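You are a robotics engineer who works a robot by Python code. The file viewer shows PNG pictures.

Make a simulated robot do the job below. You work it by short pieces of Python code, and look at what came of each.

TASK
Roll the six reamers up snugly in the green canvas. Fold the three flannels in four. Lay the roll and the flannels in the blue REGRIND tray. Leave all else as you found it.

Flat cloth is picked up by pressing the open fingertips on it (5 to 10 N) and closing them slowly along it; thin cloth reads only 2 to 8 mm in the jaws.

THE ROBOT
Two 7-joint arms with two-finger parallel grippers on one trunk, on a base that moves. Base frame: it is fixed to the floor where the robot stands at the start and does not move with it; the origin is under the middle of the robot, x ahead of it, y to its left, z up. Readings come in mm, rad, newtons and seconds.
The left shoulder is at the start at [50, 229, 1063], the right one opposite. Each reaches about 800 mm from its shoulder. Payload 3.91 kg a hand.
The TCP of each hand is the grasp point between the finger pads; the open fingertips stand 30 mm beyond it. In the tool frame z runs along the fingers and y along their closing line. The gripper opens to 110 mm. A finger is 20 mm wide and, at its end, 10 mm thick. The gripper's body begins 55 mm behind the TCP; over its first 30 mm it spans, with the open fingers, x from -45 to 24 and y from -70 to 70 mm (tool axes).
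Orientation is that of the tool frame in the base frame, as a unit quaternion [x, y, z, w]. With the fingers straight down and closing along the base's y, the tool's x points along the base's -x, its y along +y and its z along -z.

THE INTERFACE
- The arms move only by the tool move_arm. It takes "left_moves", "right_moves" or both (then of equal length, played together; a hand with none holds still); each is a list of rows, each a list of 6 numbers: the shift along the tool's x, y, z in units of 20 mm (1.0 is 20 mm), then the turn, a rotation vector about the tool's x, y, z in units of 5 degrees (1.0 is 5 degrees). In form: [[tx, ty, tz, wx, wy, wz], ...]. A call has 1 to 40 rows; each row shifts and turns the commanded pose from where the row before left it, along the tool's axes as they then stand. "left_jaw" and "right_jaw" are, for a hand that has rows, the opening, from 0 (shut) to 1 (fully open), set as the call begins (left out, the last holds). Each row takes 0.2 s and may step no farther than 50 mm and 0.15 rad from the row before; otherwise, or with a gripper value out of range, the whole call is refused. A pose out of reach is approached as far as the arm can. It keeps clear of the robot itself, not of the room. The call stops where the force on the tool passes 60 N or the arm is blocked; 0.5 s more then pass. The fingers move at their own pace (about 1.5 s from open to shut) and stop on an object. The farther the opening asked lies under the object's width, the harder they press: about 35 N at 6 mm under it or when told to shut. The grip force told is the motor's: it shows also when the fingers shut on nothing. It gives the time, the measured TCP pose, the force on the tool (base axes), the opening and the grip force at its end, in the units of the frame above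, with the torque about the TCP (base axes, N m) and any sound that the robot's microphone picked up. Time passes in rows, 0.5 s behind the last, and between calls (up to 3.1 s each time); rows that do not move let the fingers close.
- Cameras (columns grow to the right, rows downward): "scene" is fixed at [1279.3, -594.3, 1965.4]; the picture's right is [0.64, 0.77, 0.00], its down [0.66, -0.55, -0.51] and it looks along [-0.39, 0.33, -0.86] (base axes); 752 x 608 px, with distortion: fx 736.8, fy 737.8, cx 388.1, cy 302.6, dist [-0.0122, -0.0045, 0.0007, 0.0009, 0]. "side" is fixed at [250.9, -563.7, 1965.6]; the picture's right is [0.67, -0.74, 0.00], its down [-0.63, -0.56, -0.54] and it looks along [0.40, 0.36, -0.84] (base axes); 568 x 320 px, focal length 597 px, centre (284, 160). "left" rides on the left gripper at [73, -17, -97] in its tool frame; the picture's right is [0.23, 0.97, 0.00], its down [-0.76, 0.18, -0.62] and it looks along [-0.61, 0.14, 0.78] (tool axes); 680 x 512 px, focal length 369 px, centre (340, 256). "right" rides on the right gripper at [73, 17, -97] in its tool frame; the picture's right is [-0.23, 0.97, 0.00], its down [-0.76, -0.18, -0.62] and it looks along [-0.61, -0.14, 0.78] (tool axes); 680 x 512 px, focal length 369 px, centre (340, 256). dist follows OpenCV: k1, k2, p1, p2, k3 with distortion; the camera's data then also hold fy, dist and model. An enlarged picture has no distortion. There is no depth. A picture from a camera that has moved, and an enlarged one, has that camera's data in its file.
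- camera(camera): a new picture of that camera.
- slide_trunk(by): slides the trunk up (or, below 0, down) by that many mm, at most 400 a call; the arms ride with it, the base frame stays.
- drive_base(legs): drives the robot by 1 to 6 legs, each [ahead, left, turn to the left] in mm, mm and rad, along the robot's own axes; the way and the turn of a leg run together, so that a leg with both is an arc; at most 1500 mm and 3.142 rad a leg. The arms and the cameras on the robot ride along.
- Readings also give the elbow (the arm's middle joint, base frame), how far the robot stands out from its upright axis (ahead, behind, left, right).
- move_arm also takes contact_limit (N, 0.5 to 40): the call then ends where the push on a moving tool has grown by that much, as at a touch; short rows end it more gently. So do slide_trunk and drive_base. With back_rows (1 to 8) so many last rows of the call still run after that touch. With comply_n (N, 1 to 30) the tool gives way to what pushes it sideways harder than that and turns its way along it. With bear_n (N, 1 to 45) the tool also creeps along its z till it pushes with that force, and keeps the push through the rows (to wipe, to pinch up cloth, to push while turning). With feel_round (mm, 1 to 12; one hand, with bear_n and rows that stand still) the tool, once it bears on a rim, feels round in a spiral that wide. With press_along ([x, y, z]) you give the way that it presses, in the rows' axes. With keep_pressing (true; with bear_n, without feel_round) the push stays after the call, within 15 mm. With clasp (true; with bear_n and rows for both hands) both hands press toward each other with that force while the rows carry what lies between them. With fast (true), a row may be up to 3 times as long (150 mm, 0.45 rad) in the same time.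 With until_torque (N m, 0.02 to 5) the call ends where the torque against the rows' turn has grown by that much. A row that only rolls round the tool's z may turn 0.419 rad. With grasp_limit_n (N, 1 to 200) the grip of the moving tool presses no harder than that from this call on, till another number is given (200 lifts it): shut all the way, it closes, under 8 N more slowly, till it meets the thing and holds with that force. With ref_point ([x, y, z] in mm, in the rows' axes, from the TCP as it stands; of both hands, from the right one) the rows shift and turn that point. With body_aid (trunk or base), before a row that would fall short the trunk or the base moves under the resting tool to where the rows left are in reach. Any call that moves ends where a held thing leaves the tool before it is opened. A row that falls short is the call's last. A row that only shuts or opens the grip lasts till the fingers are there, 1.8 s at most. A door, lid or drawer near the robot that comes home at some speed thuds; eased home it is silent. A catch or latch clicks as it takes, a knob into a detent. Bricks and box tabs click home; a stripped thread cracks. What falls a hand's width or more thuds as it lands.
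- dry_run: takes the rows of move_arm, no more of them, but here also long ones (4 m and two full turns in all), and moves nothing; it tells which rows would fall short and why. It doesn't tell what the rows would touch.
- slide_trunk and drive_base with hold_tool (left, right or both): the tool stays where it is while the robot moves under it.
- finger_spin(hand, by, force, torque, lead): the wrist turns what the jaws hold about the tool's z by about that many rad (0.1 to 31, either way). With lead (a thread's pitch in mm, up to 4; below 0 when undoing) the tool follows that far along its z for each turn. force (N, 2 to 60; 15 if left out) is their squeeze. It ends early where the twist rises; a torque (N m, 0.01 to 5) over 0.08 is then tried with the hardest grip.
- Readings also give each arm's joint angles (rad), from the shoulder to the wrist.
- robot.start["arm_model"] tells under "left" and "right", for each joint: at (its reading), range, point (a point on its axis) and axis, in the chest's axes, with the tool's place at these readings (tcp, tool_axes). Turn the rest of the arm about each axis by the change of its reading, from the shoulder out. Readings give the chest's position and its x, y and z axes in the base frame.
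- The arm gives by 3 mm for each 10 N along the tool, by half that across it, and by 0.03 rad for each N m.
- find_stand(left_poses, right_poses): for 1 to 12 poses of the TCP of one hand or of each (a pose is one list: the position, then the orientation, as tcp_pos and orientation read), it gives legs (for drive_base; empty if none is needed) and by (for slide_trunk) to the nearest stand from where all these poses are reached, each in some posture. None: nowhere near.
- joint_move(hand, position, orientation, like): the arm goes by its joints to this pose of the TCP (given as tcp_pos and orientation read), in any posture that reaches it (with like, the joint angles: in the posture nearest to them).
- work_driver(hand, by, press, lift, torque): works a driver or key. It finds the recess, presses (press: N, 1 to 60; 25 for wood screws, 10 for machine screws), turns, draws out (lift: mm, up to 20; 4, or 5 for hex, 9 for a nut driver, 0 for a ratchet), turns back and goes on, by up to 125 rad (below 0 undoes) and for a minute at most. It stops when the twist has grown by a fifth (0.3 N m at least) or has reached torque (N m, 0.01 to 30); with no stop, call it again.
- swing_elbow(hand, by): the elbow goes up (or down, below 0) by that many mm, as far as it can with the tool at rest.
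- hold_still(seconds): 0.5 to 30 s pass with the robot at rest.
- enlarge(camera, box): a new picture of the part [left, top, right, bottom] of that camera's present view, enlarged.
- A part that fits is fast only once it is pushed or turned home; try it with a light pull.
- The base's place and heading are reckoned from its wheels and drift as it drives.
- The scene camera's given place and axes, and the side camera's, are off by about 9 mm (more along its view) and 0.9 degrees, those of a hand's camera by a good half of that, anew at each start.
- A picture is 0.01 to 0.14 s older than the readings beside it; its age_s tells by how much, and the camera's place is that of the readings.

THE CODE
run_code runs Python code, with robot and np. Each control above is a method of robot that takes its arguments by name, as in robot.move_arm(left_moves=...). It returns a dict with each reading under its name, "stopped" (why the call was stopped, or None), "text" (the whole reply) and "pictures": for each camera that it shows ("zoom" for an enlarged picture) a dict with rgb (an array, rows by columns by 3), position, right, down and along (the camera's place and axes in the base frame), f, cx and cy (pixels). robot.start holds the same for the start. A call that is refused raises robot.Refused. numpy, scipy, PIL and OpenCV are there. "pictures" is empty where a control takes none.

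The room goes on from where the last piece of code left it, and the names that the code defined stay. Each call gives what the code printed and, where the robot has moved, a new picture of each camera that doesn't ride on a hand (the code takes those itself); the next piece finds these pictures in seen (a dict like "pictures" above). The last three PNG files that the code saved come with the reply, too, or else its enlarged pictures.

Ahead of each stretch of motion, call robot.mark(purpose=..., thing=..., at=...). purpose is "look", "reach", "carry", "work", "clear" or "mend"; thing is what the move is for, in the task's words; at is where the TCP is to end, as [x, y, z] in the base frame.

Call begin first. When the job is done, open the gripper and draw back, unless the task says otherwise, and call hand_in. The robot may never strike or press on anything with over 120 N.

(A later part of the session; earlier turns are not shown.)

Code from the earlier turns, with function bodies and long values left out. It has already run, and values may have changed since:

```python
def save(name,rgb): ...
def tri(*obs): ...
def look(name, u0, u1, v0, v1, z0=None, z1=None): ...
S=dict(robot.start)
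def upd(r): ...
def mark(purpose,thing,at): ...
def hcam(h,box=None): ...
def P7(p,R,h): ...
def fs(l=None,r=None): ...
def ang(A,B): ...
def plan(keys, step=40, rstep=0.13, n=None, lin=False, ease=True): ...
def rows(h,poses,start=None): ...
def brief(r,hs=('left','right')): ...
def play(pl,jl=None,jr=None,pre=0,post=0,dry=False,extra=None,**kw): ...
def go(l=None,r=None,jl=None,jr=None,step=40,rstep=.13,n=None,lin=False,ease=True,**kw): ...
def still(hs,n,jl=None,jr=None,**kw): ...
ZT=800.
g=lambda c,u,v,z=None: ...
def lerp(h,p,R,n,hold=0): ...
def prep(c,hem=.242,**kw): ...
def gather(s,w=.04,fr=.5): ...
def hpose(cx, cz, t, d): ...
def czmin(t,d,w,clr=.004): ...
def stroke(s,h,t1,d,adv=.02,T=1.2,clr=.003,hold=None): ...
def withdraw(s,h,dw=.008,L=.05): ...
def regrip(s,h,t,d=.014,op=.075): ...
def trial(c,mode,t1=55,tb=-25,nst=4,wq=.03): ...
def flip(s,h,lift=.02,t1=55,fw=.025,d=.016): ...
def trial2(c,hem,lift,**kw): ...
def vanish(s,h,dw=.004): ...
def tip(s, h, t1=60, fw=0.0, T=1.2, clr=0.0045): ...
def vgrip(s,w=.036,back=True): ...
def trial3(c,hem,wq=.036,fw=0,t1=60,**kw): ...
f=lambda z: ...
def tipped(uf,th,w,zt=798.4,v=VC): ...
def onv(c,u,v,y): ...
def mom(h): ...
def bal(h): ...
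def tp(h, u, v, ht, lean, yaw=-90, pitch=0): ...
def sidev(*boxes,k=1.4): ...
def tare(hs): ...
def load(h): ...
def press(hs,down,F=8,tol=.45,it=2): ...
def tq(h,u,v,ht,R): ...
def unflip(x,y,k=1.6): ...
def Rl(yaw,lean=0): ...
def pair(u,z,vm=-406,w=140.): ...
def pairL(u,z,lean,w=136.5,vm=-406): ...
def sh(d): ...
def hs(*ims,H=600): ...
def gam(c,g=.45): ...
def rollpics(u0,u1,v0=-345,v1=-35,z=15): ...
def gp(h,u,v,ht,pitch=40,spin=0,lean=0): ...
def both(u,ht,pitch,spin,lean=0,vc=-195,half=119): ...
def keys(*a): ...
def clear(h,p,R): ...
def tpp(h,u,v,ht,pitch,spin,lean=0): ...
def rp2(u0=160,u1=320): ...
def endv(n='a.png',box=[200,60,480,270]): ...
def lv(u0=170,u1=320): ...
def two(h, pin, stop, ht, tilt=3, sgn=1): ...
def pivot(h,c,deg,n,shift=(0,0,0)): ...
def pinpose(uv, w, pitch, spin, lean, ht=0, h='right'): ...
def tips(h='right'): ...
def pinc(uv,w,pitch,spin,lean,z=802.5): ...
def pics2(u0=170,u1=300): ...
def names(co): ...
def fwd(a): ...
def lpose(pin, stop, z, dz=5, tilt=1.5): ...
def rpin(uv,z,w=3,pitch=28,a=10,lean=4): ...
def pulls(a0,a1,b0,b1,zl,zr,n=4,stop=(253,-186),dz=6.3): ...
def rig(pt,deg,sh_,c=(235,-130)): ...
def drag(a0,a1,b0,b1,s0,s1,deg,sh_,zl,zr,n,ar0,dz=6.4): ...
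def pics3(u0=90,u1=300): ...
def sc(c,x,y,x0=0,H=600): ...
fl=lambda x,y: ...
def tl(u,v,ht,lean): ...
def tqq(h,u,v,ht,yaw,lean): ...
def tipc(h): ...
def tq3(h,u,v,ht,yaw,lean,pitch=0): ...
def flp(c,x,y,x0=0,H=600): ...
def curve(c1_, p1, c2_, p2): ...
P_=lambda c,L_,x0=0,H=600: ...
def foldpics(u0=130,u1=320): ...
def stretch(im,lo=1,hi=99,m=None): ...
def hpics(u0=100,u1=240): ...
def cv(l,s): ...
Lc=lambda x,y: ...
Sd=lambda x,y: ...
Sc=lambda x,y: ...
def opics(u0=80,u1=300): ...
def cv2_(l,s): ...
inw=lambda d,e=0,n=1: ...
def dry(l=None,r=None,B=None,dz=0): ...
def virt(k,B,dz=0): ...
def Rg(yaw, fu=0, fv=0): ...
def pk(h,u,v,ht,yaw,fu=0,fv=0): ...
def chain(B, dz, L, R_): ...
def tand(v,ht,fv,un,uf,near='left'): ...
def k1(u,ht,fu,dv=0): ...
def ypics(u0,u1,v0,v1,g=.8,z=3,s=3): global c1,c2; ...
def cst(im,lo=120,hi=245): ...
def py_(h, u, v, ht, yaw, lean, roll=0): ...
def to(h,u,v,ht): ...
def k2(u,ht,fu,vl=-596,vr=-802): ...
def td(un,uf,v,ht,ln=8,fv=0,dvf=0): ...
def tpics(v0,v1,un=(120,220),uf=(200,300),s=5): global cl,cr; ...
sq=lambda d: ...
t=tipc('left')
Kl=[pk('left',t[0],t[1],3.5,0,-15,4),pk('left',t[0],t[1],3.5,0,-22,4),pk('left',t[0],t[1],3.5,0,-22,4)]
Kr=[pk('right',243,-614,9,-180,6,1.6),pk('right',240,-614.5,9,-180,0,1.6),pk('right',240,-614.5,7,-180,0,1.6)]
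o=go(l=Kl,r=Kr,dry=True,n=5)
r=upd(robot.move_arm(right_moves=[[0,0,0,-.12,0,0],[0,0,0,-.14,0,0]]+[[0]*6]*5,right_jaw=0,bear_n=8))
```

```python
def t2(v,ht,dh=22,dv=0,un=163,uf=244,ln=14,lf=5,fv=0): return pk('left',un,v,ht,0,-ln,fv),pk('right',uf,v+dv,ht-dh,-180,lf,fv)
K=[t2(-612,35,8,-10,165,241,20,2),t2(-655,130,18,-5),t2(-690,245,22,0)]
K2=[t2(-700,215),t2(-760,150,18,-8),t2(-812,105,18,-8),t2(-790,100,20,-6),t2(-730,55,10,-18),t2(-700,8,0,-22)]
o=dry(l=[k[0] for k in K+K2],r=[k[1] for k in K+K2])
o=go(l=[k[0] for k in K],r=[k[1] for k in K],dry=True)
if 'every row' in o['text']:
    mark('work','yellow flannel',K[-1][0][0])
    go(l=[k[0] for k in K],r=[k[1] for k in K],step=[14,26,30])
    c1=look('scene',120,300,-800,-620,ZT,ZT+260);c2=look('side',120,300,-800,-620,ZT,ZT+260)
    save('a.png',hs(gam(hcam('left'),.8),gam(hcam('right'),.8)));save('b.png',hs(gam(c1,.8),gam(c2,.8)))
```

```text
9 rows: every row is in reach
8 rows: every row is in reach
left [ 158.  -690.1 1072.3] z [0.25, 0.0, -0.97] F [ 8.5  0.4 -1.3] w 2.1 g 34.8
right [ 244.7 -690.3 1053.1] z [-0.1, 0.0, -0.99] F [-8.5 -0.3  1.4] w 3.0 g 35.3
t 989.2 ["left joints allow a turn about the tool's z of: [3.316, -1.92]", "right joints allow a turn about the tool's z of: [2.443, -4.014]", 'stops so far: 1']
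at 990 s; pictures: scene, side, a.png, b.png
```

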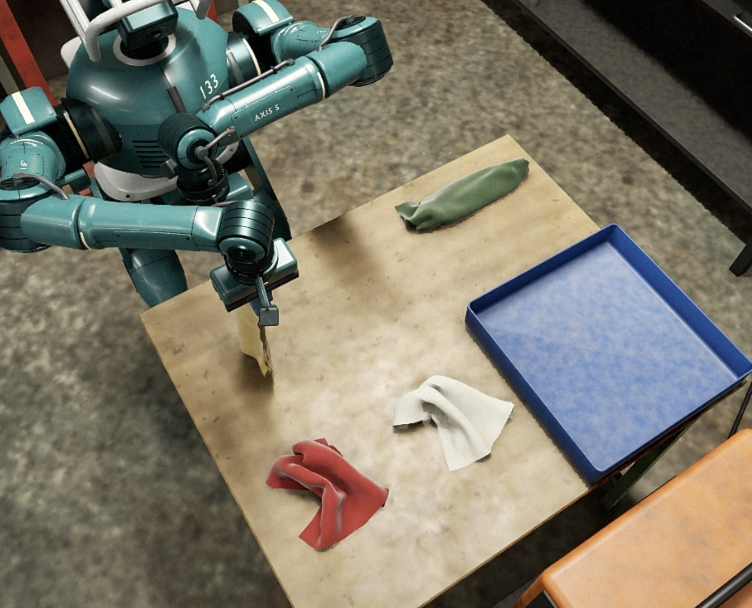

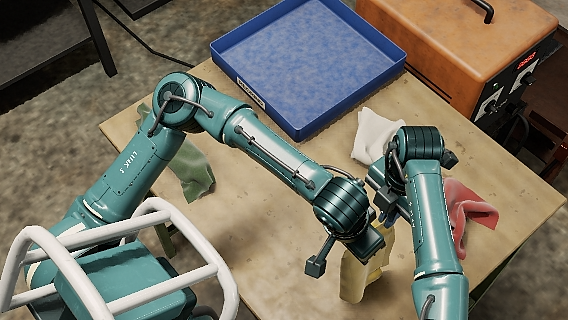

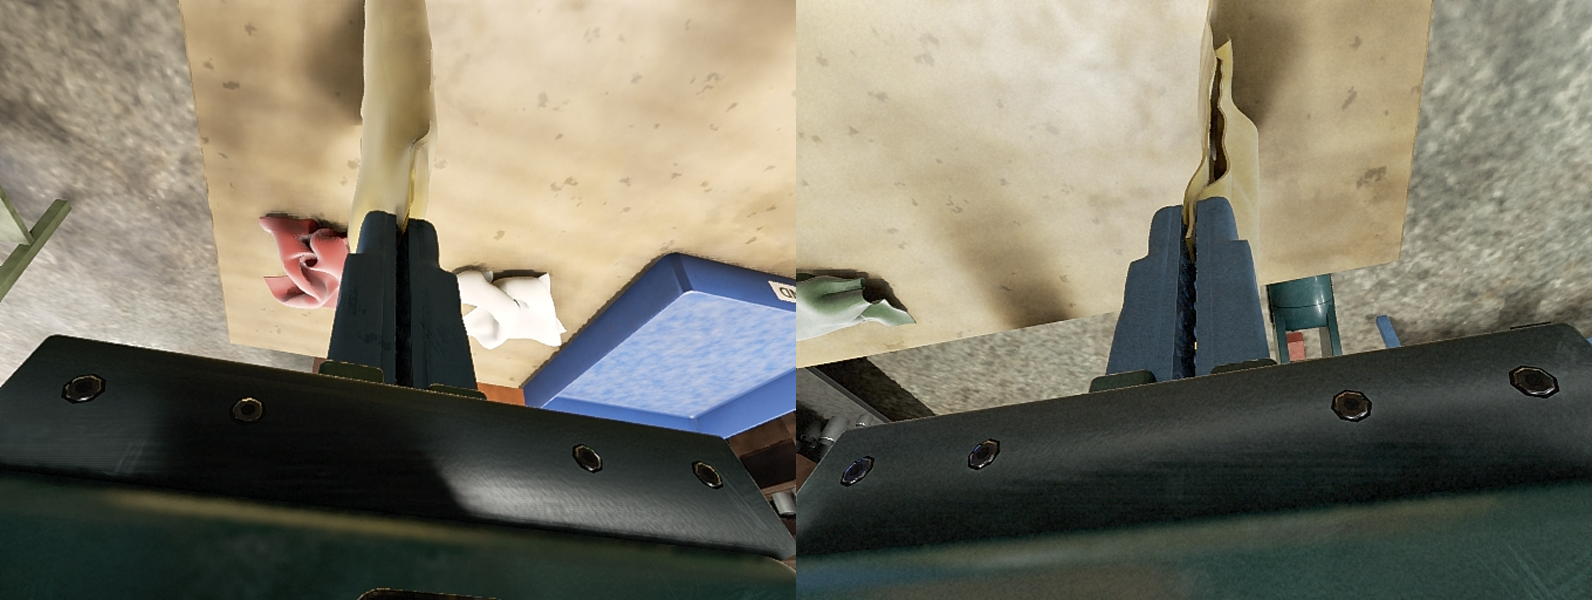

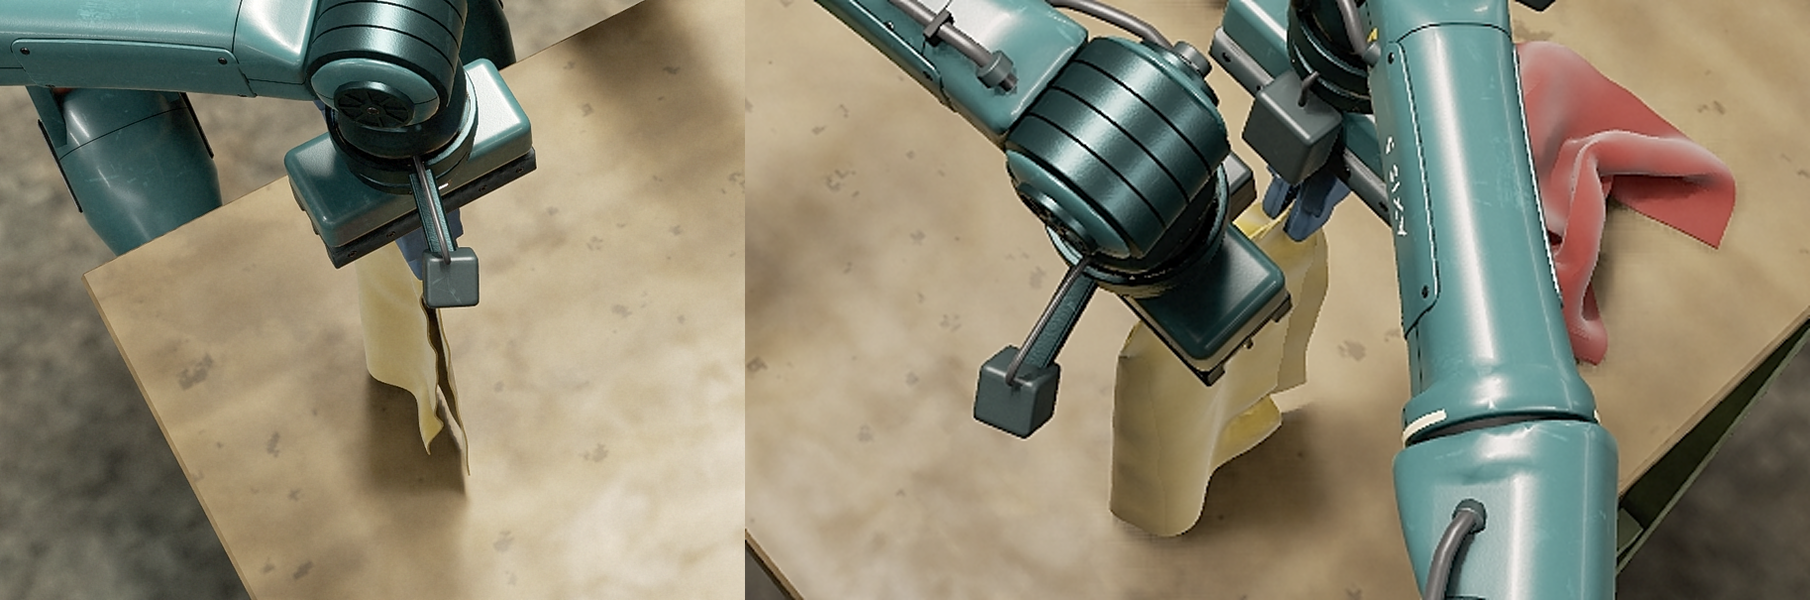

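```python
c1=look('scene',130,290,-730,-650,ZT,ZT+110);c2=look('side',130,290,-730,-650,ZT,ZT+110)
cr=hcam('right',[330,0,500,200])
save('b.png',hs(gam(c1,.8),gam(c2,.8),gam(cr,.8),H=520))
print(c1['rgb'].shape,c2['rgb'].shape,cr['rgb'].shape,tipc('left'),tipc('right'))
```

```text
(605, 752, 3) (320, 568, 3) (512, 680, 3) [ 165.4 -690.   244.6] [ 241.7 -690.2  220.8]
at 991 s; pictures: none, as the robot has not moved
```

```python
save('b.png',hs(gam(c1,.8),gam(c2,.8),H=600));save('c.png',gam(cr,.8))
```

```text
at 991 s; pictures: b.png, c.png
```

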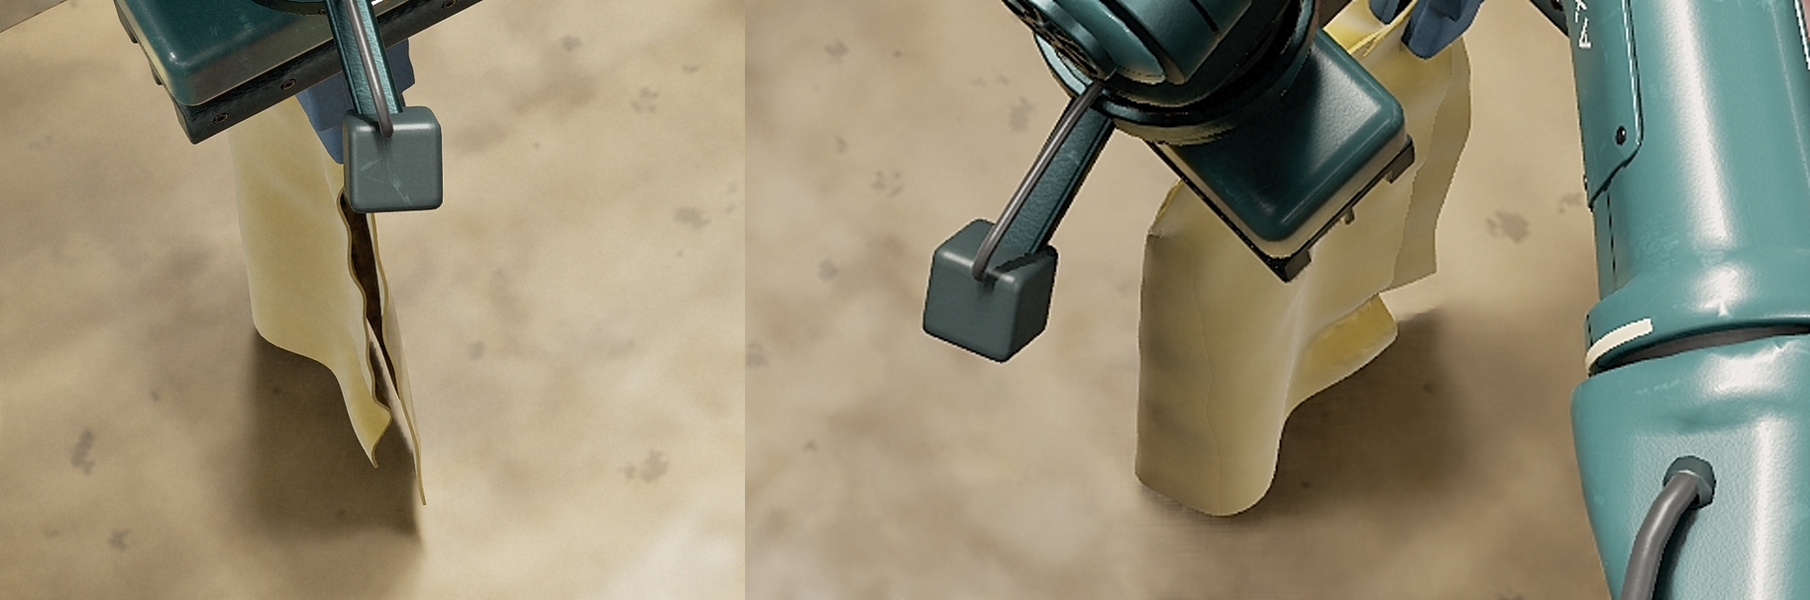

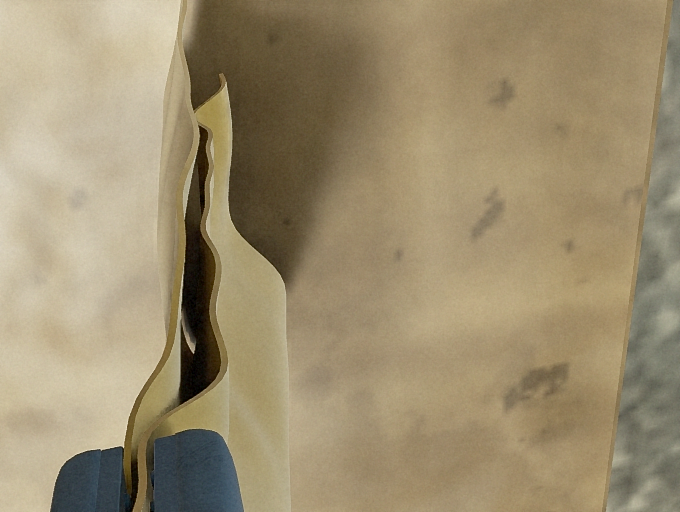

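```python
print('bottom-layer corner',tri(sc(c1,425,504),sc(c2,1436,271,745)))
print('top-layer corner',tri(sc(c1,377,467),sc(c2,1397,335,745),(cr,222,75)))
print('tube end',tri(sc(c1,255,327),sc(c2,1250,510,745)))
```

```text
bottom-layer corner (array([ 271.6, -709.4,  823.1]), [0.1, 0.1])
top-layer corner (array([ 246.3, -715.7,  818.1]), [1.3, 1.0, 2.2])
tube end (array([ 170. , -726.6,  808.6]), [0.1, 0.1])
at 991 s; pictures: none, as the robot has not moved
```

```python
def t2(v,ht,dh=22,dv=0,un=164,uf=238,ln=15,lf=6,fv=0): return pk('left',un,v,ht,0,-ln,fv),pk('right',uf,v+dv,ht-dh,-180,lf,fv)
K=[t2(-660,248),t2(-645,244),t2(-680,224),t2(-740,178,21,3),t2(-790,130,21,4),t2(-812,104,21,3)]
o=go(l=[k[0] for k in K],r=[k[1] for k in K],dry=True,step=16)
if 'every row' in o['text']:
    mark('work','yellow flannel',K[-1][0][0])
    go(l=[k[0] for k in K],r=[k[1] for k in K],step=16)
    print(tipc('left'),tipc('right'))
    ypics(120,310,-860,-620)
```

```text
20 rows: every row is in reach
left [ 155.2 -811.8  934.6] z [0.26, 0.0, -0.97] F [ 7.2  1.  -0.4] w 2.1 g 34.8
right [ 242.  -809.5  916.5] z [-0.1, -0.0, -0.99] F [-7.2 -0.7  1.5] w 3.0 g 34.7
t 995.5 ["left joints allow a turn about the tool's z of: [4.538, -1.396]", "right joints allow a turn about the tool's z of: [2.269, -3.84]", 'stops so far: 1']
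[ 163.  -811.7  107. ] [ 238.9 -809.5   84.2]
at 996 s; pictures: scene, side, a.png, b.png, c.png
```

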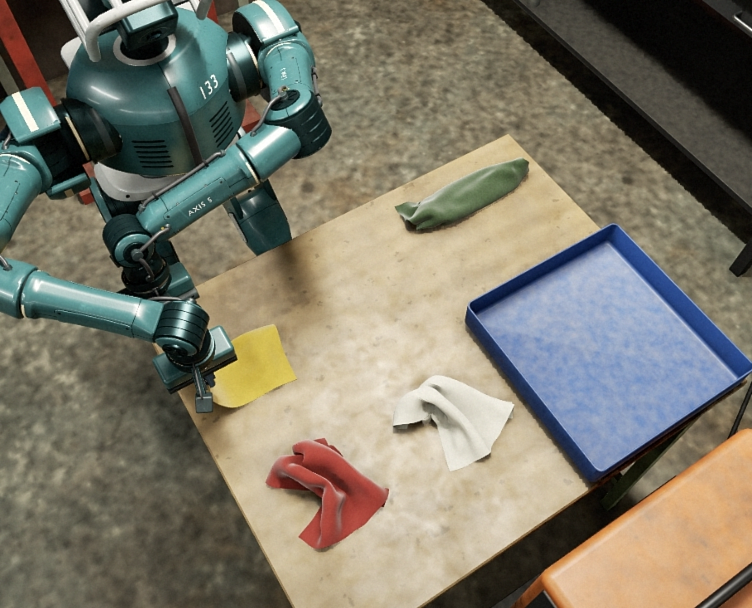

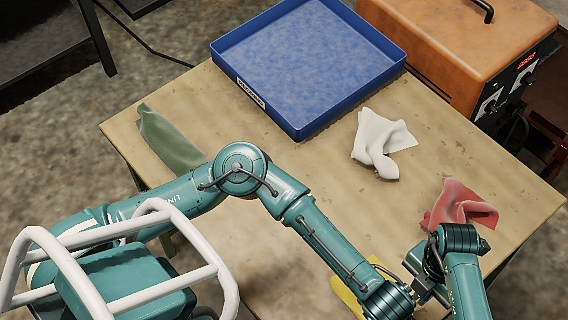

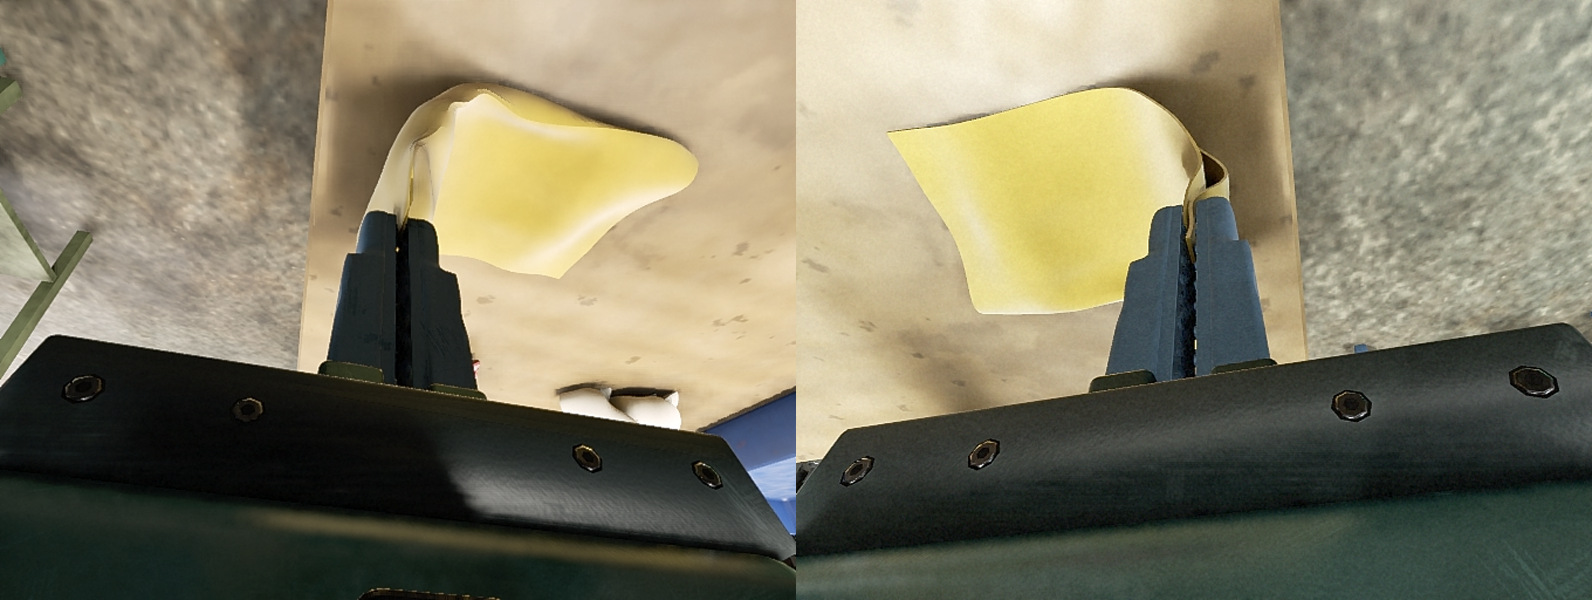

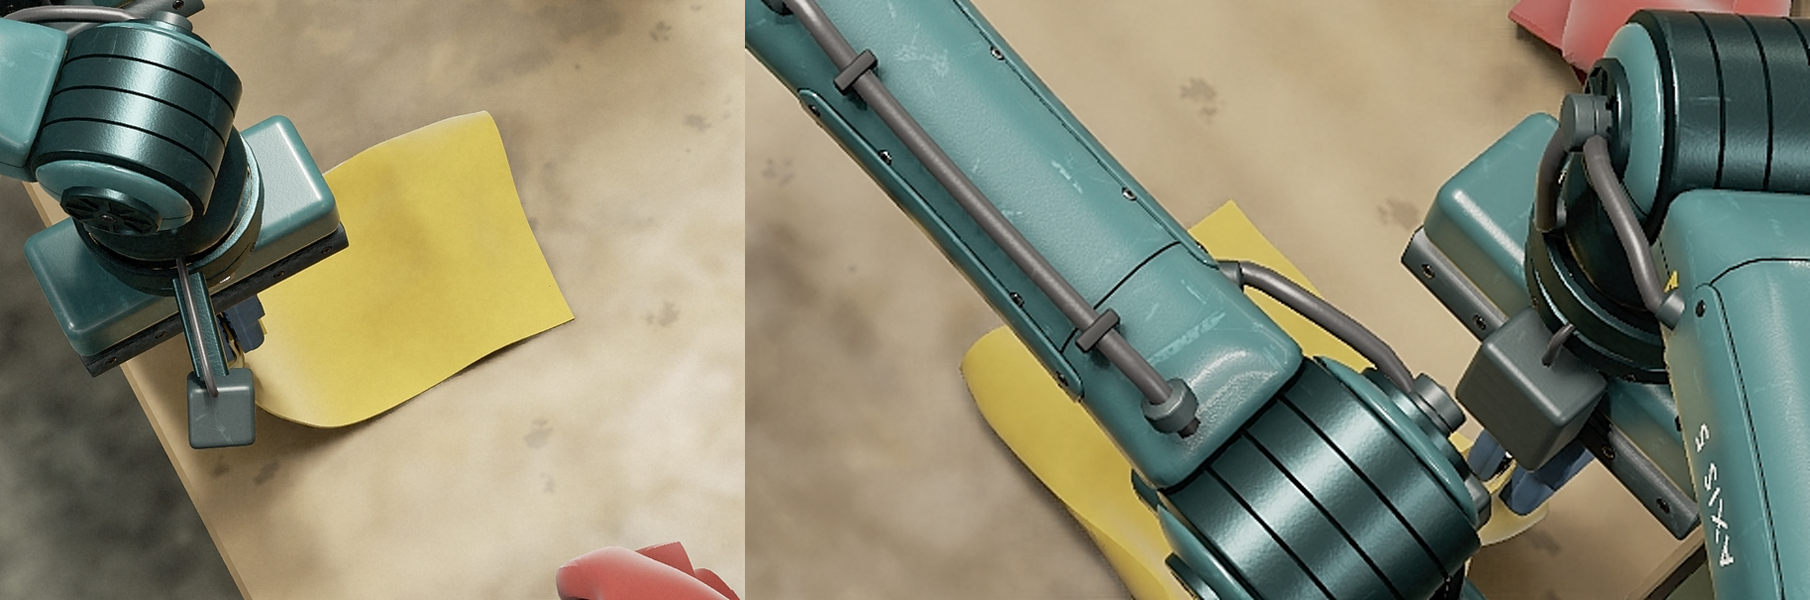

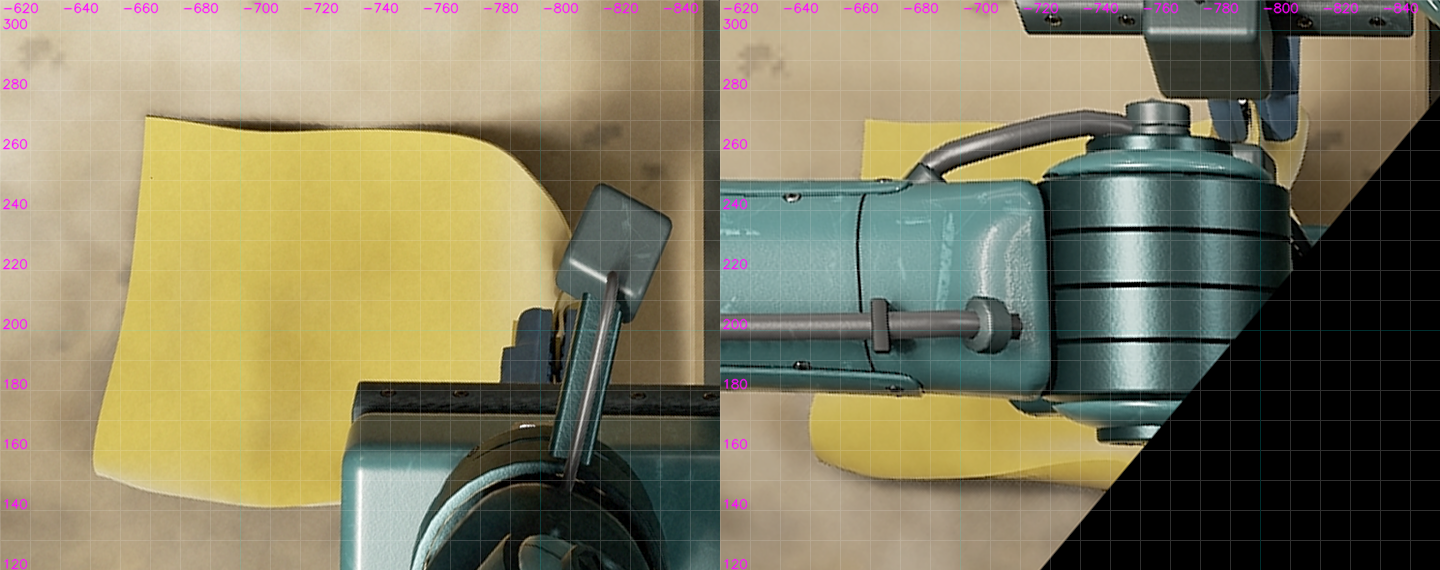

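```python
def t3(vn,hn,vf,hf,un=166,uf=234,ln=17,lf=7,fv=0): return pk('left',un,vn,hn,0,-ln,fv),pk('right',uf,vf,hf,-180,lf,fv)
K=[t3(-800,113,-802,83),t3(-770,110,-778,79),t3(-735,90,-750,65,fv=3),t3(-703,58,-727,42,fv=8),t3(-686,28,-715,20,fv=12)]
o=go(l=[k[0] for k in K],r=[k[1] for k in K],dry=True,step=14)
if 'every row' in o['text']:
    mark('work','yellow flannel',K[-1][0][0])
    go(l=[k[0] for k in K],r=[k[1] for k in K],step=14)
    print(tipc('left'),tipc('right'))
    ypics(120,310,-860,-620)
    tpics(-830,-630)
```

```text
14 rows: every row is in reach
left [ 155.4 -679.9  857.3] z [0.29, -0.21, -0.93] F [ 3.2 -1.7  1.2] w 2.1 g 34.9
right [ 240.4 -708.3  853.7] z [-0.12, -0.21, -0.97] F [-2.8  1.2  0. ] w 3.3 g 35.2
t 998.7 ["left joints allow a turn about the tool's z of: [4.712, -1.222]", "right joints allow a turn about the tool's z of: [2.094, -4.014]", 'stops so far: 1']
[ 164.  -686.3   30.7] [ 236.9 -714.5   22.1]
at 999 s; pictures: scene, side, a.png, c.png, b.png
```

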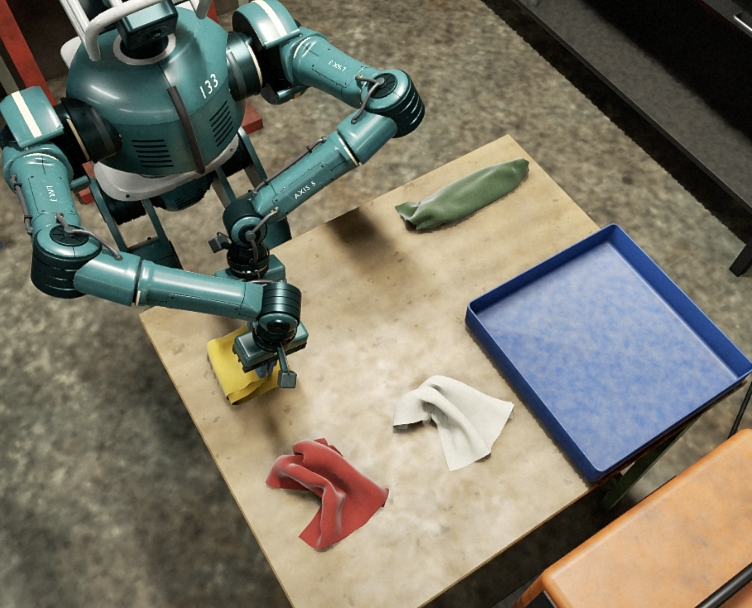

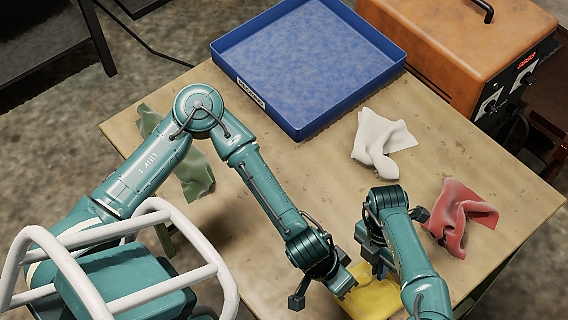

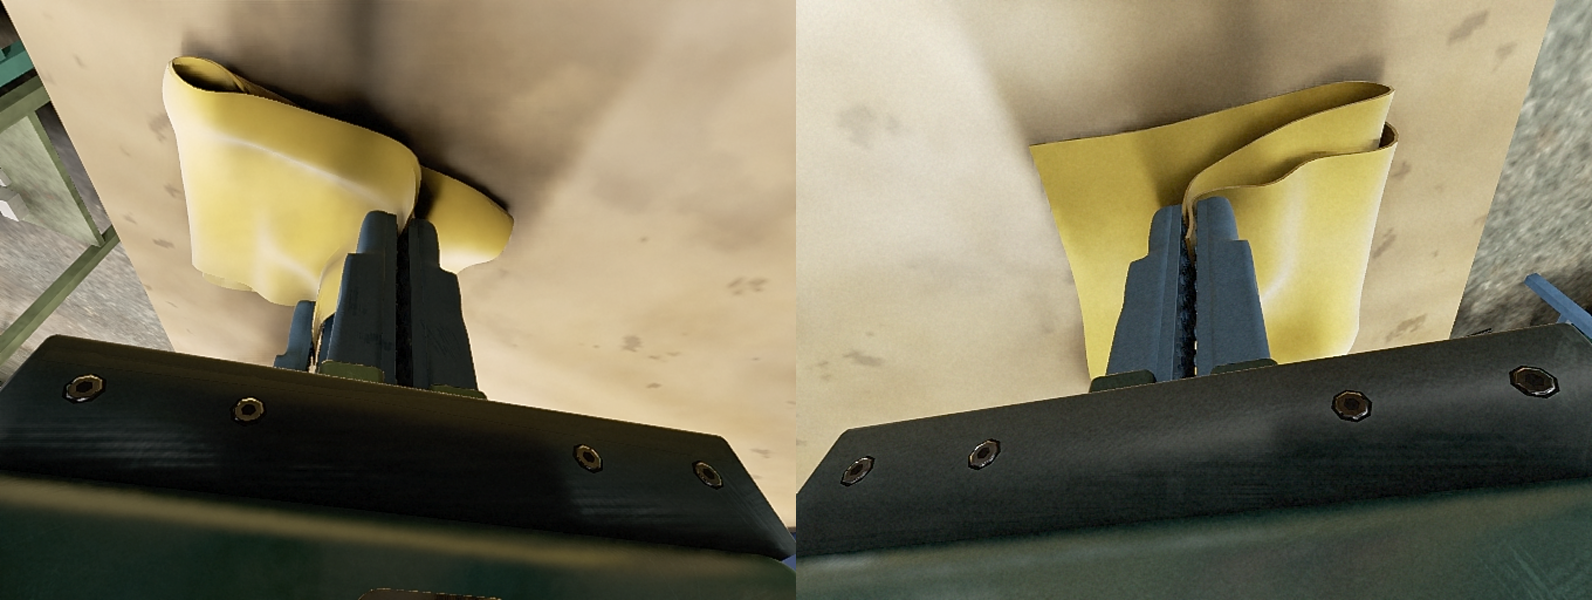

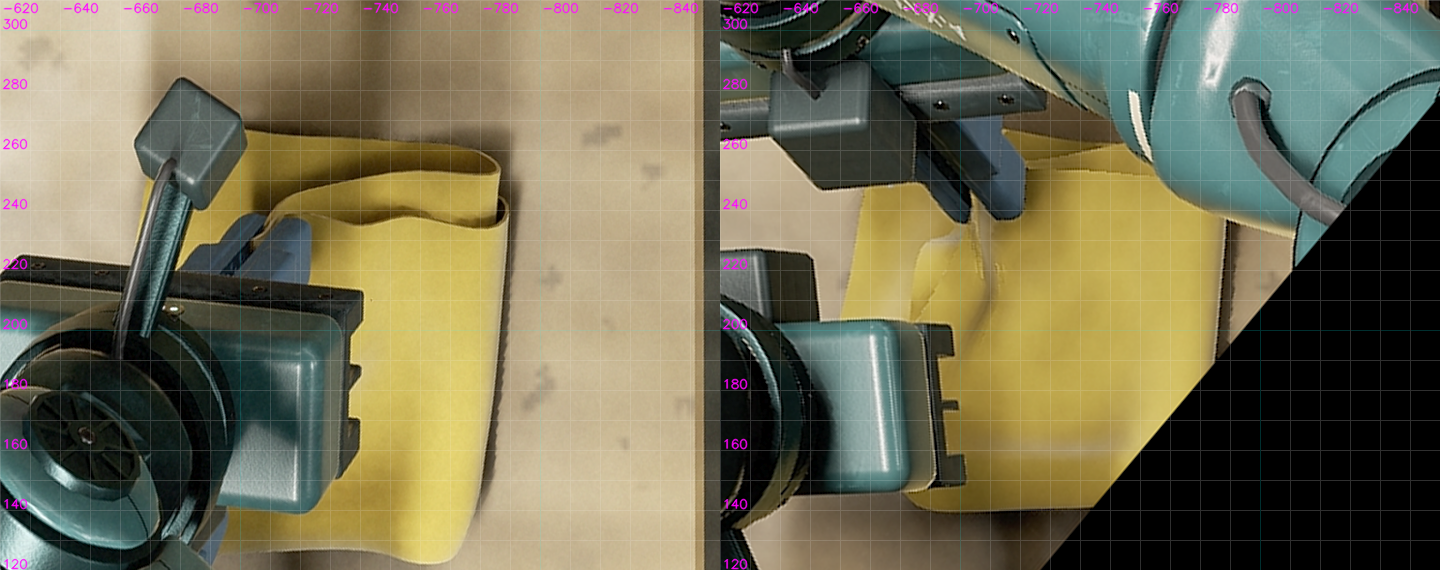

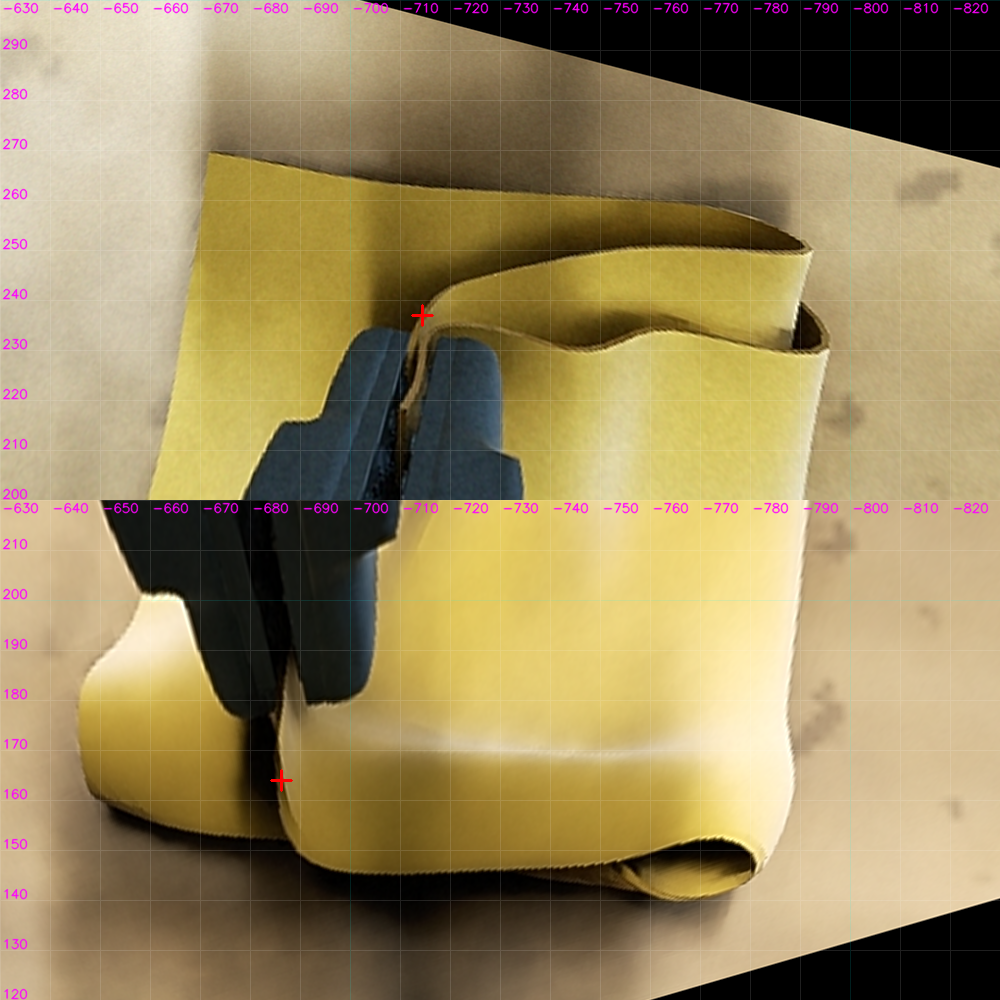

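```python
K=[t3(-678,19,-711,14,171,238,fv=18),t3(-673,13,-708,10,173,240,fv=22)]
K2=[t3(-671,16,-705,14,171,242,fv=22),t3(-655,24,-682,19,170,243,fv=20),t3(-625,45,-645,42,168,246,fv=12)]
o=dry(l=[k[0] for k in K+K2],r=[k[1] for k in K+K2])
if 'every row' in o['text']:
    mark('work','yellow flannel',K[-1][0][0])
    go(l=[k[0] for k in K],r=[k[1] for k in K],n=4)
    mark('clear','yellow flannel',K2[-1][0][0])
    play(plan({'left':[k[0] for k in K2],'right':[k[1] for k in K2]},step=[4,10,20]),jl=24,jr=28,pre=1)
    print(tipc('left'),tipc('right'))
    ypics(120,310,-860,-620)
```

```text
5 rows: every row is in reach
left [ 164.2 -662.1  844.6] z [0.28, -0.36, -0.89] F [ 0.9 -0.7  0.8] w 2.1 g 35.2
right [ 243.7 -696.7  844.1] z [-0.12, -0.37, -0.92] F [-0.5  0.2  0. ] w 3.3 g 35.1
t 999.8 ["left joints allow a turn about the tool's z of: [5.236, -1.396]", "right joints allow a turn about the tool's z of: [2.094, -4.014]", 'stops so far: 1']
left [ 158.8 -619.6  875.1] z [0.29, -0.21, -0.93] F [0.4 0.  0.7] w 24.0 g 0.0
right [ 249.5 -639.4  876.5] z [-0.12, -0.21, -0.97] F [-0.3 -0.1 -0.1] w 28.2 g 0.1
t 1003.2 ["left joints allow a turn about the tool's z of: [4.712, -1.396]", "right joints allow a turn about the tool's z of: [2.094, -4.014]", 'stops so far: 1']
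[ 167.6 -625.9   48.5] [ 246.  -645.7   44.9]
at 1003 s; pictures: scene, side, a.png, b.png, c.png
```

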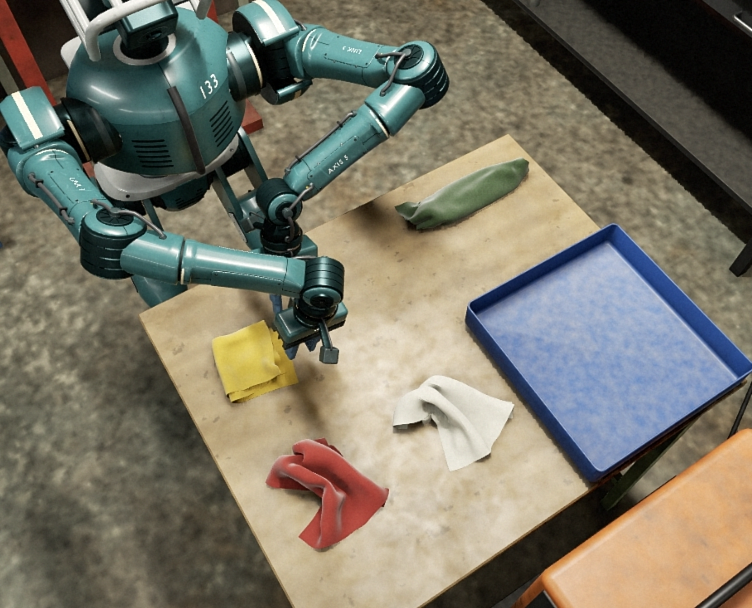

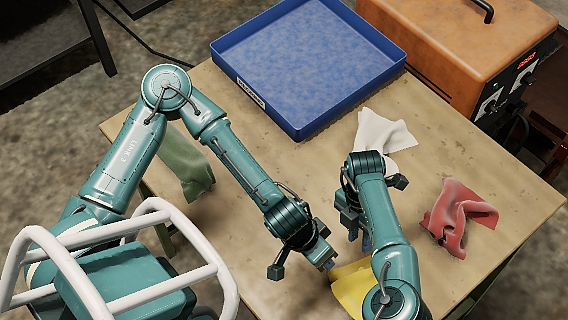

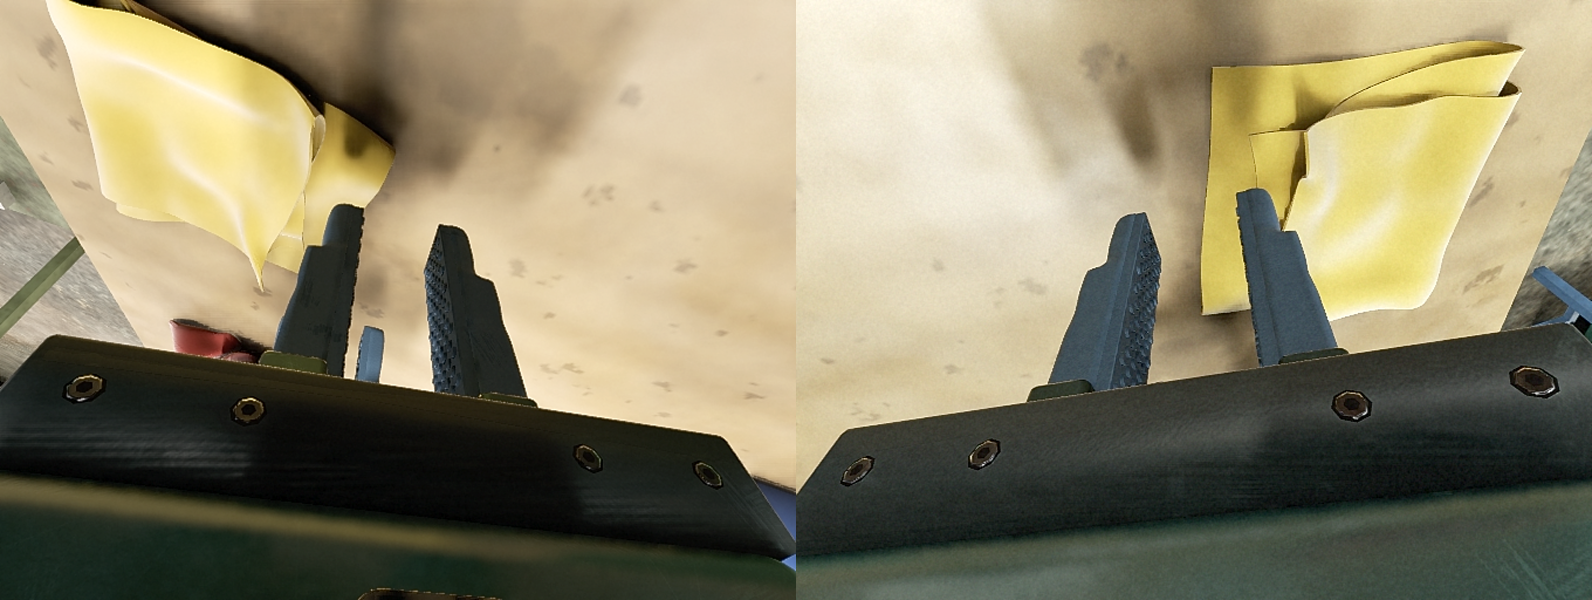

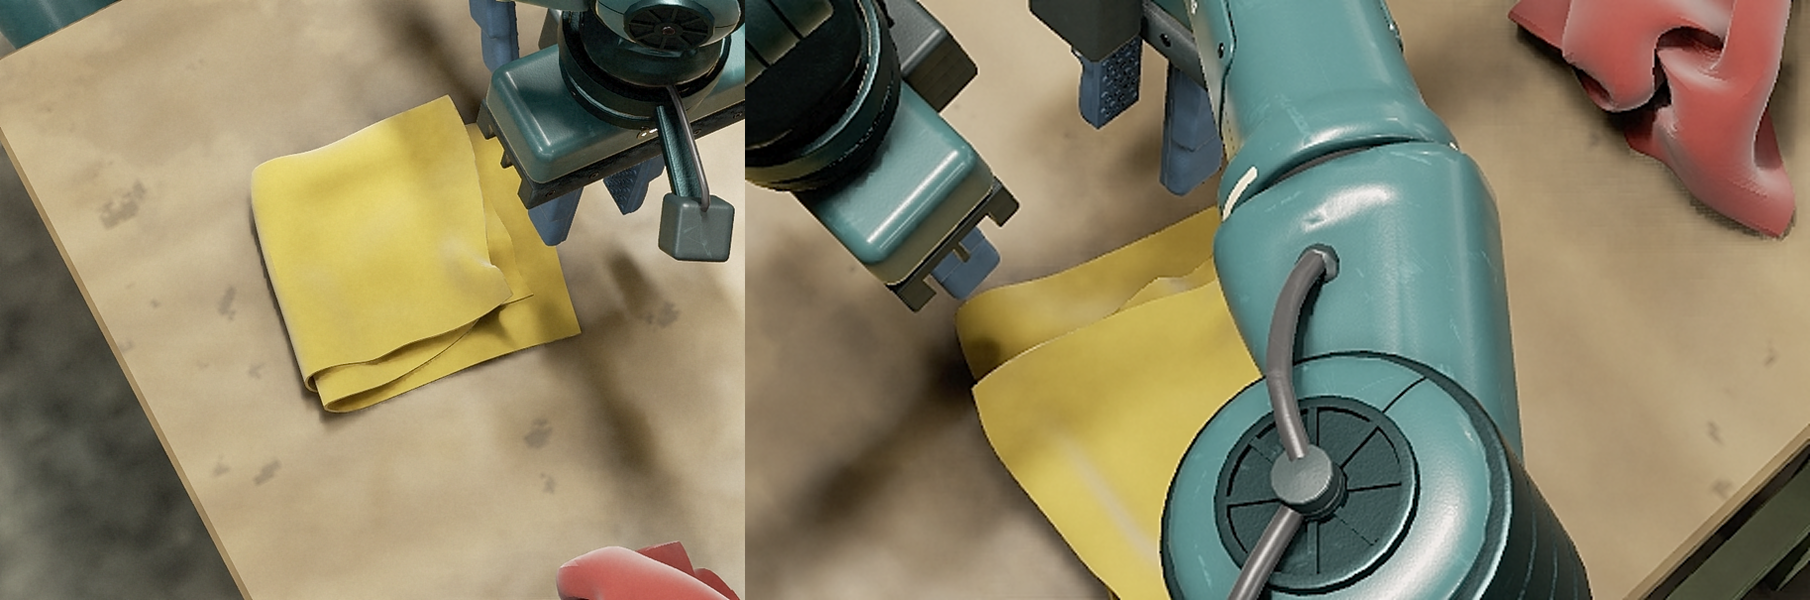

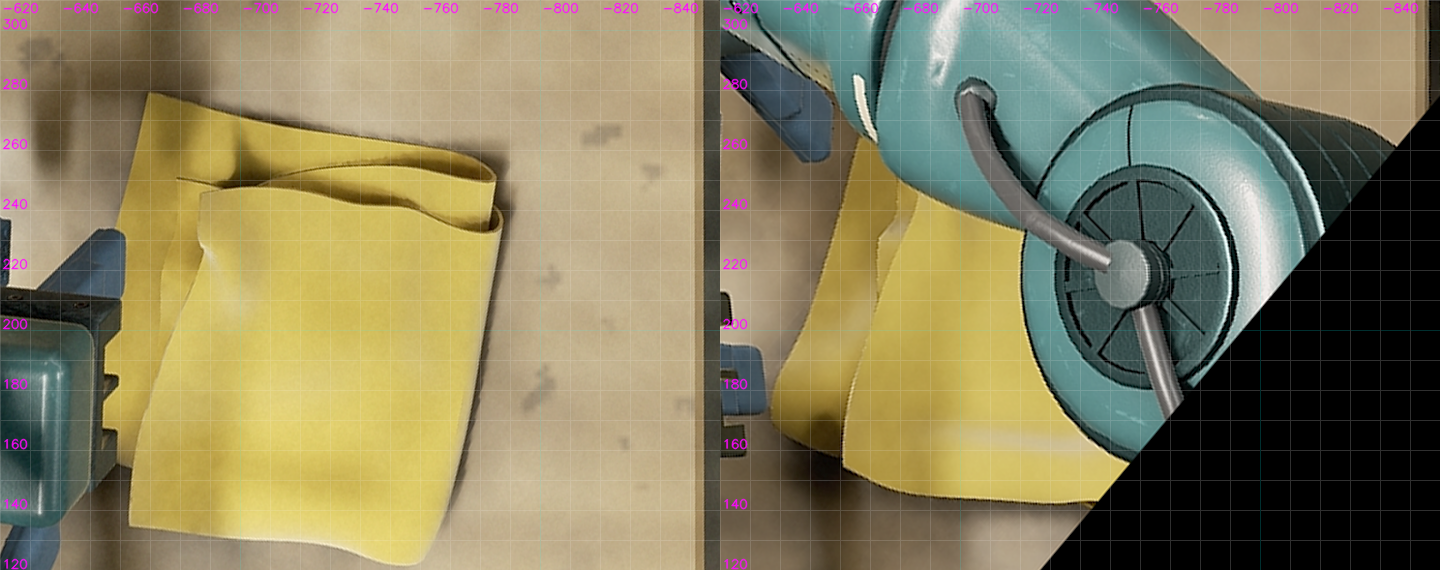

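```python
cr=hcam('right',[320,10,660,290]);cl=hcam('left',[0,0,380,290]);c1=look('scene',140,285,-800,-640,ZT,ZT+25);c2=look('side',140,285,-800,-630,ZT,ZT+25)
save('a.png',hs(gam(cl,1.1),gam(cr,1.0)));save('b.png',hs(gam(c1,.9),gam(c2,.9)))
print([c['rgb'].shape for c in(cl,cr,c1,c2)])
```

```text
[(512, 680, 3), (512, 680, 3), (605, 752, 3), (320, 568, 3)]
at 1003 s; pictures: a.png, b.png
```

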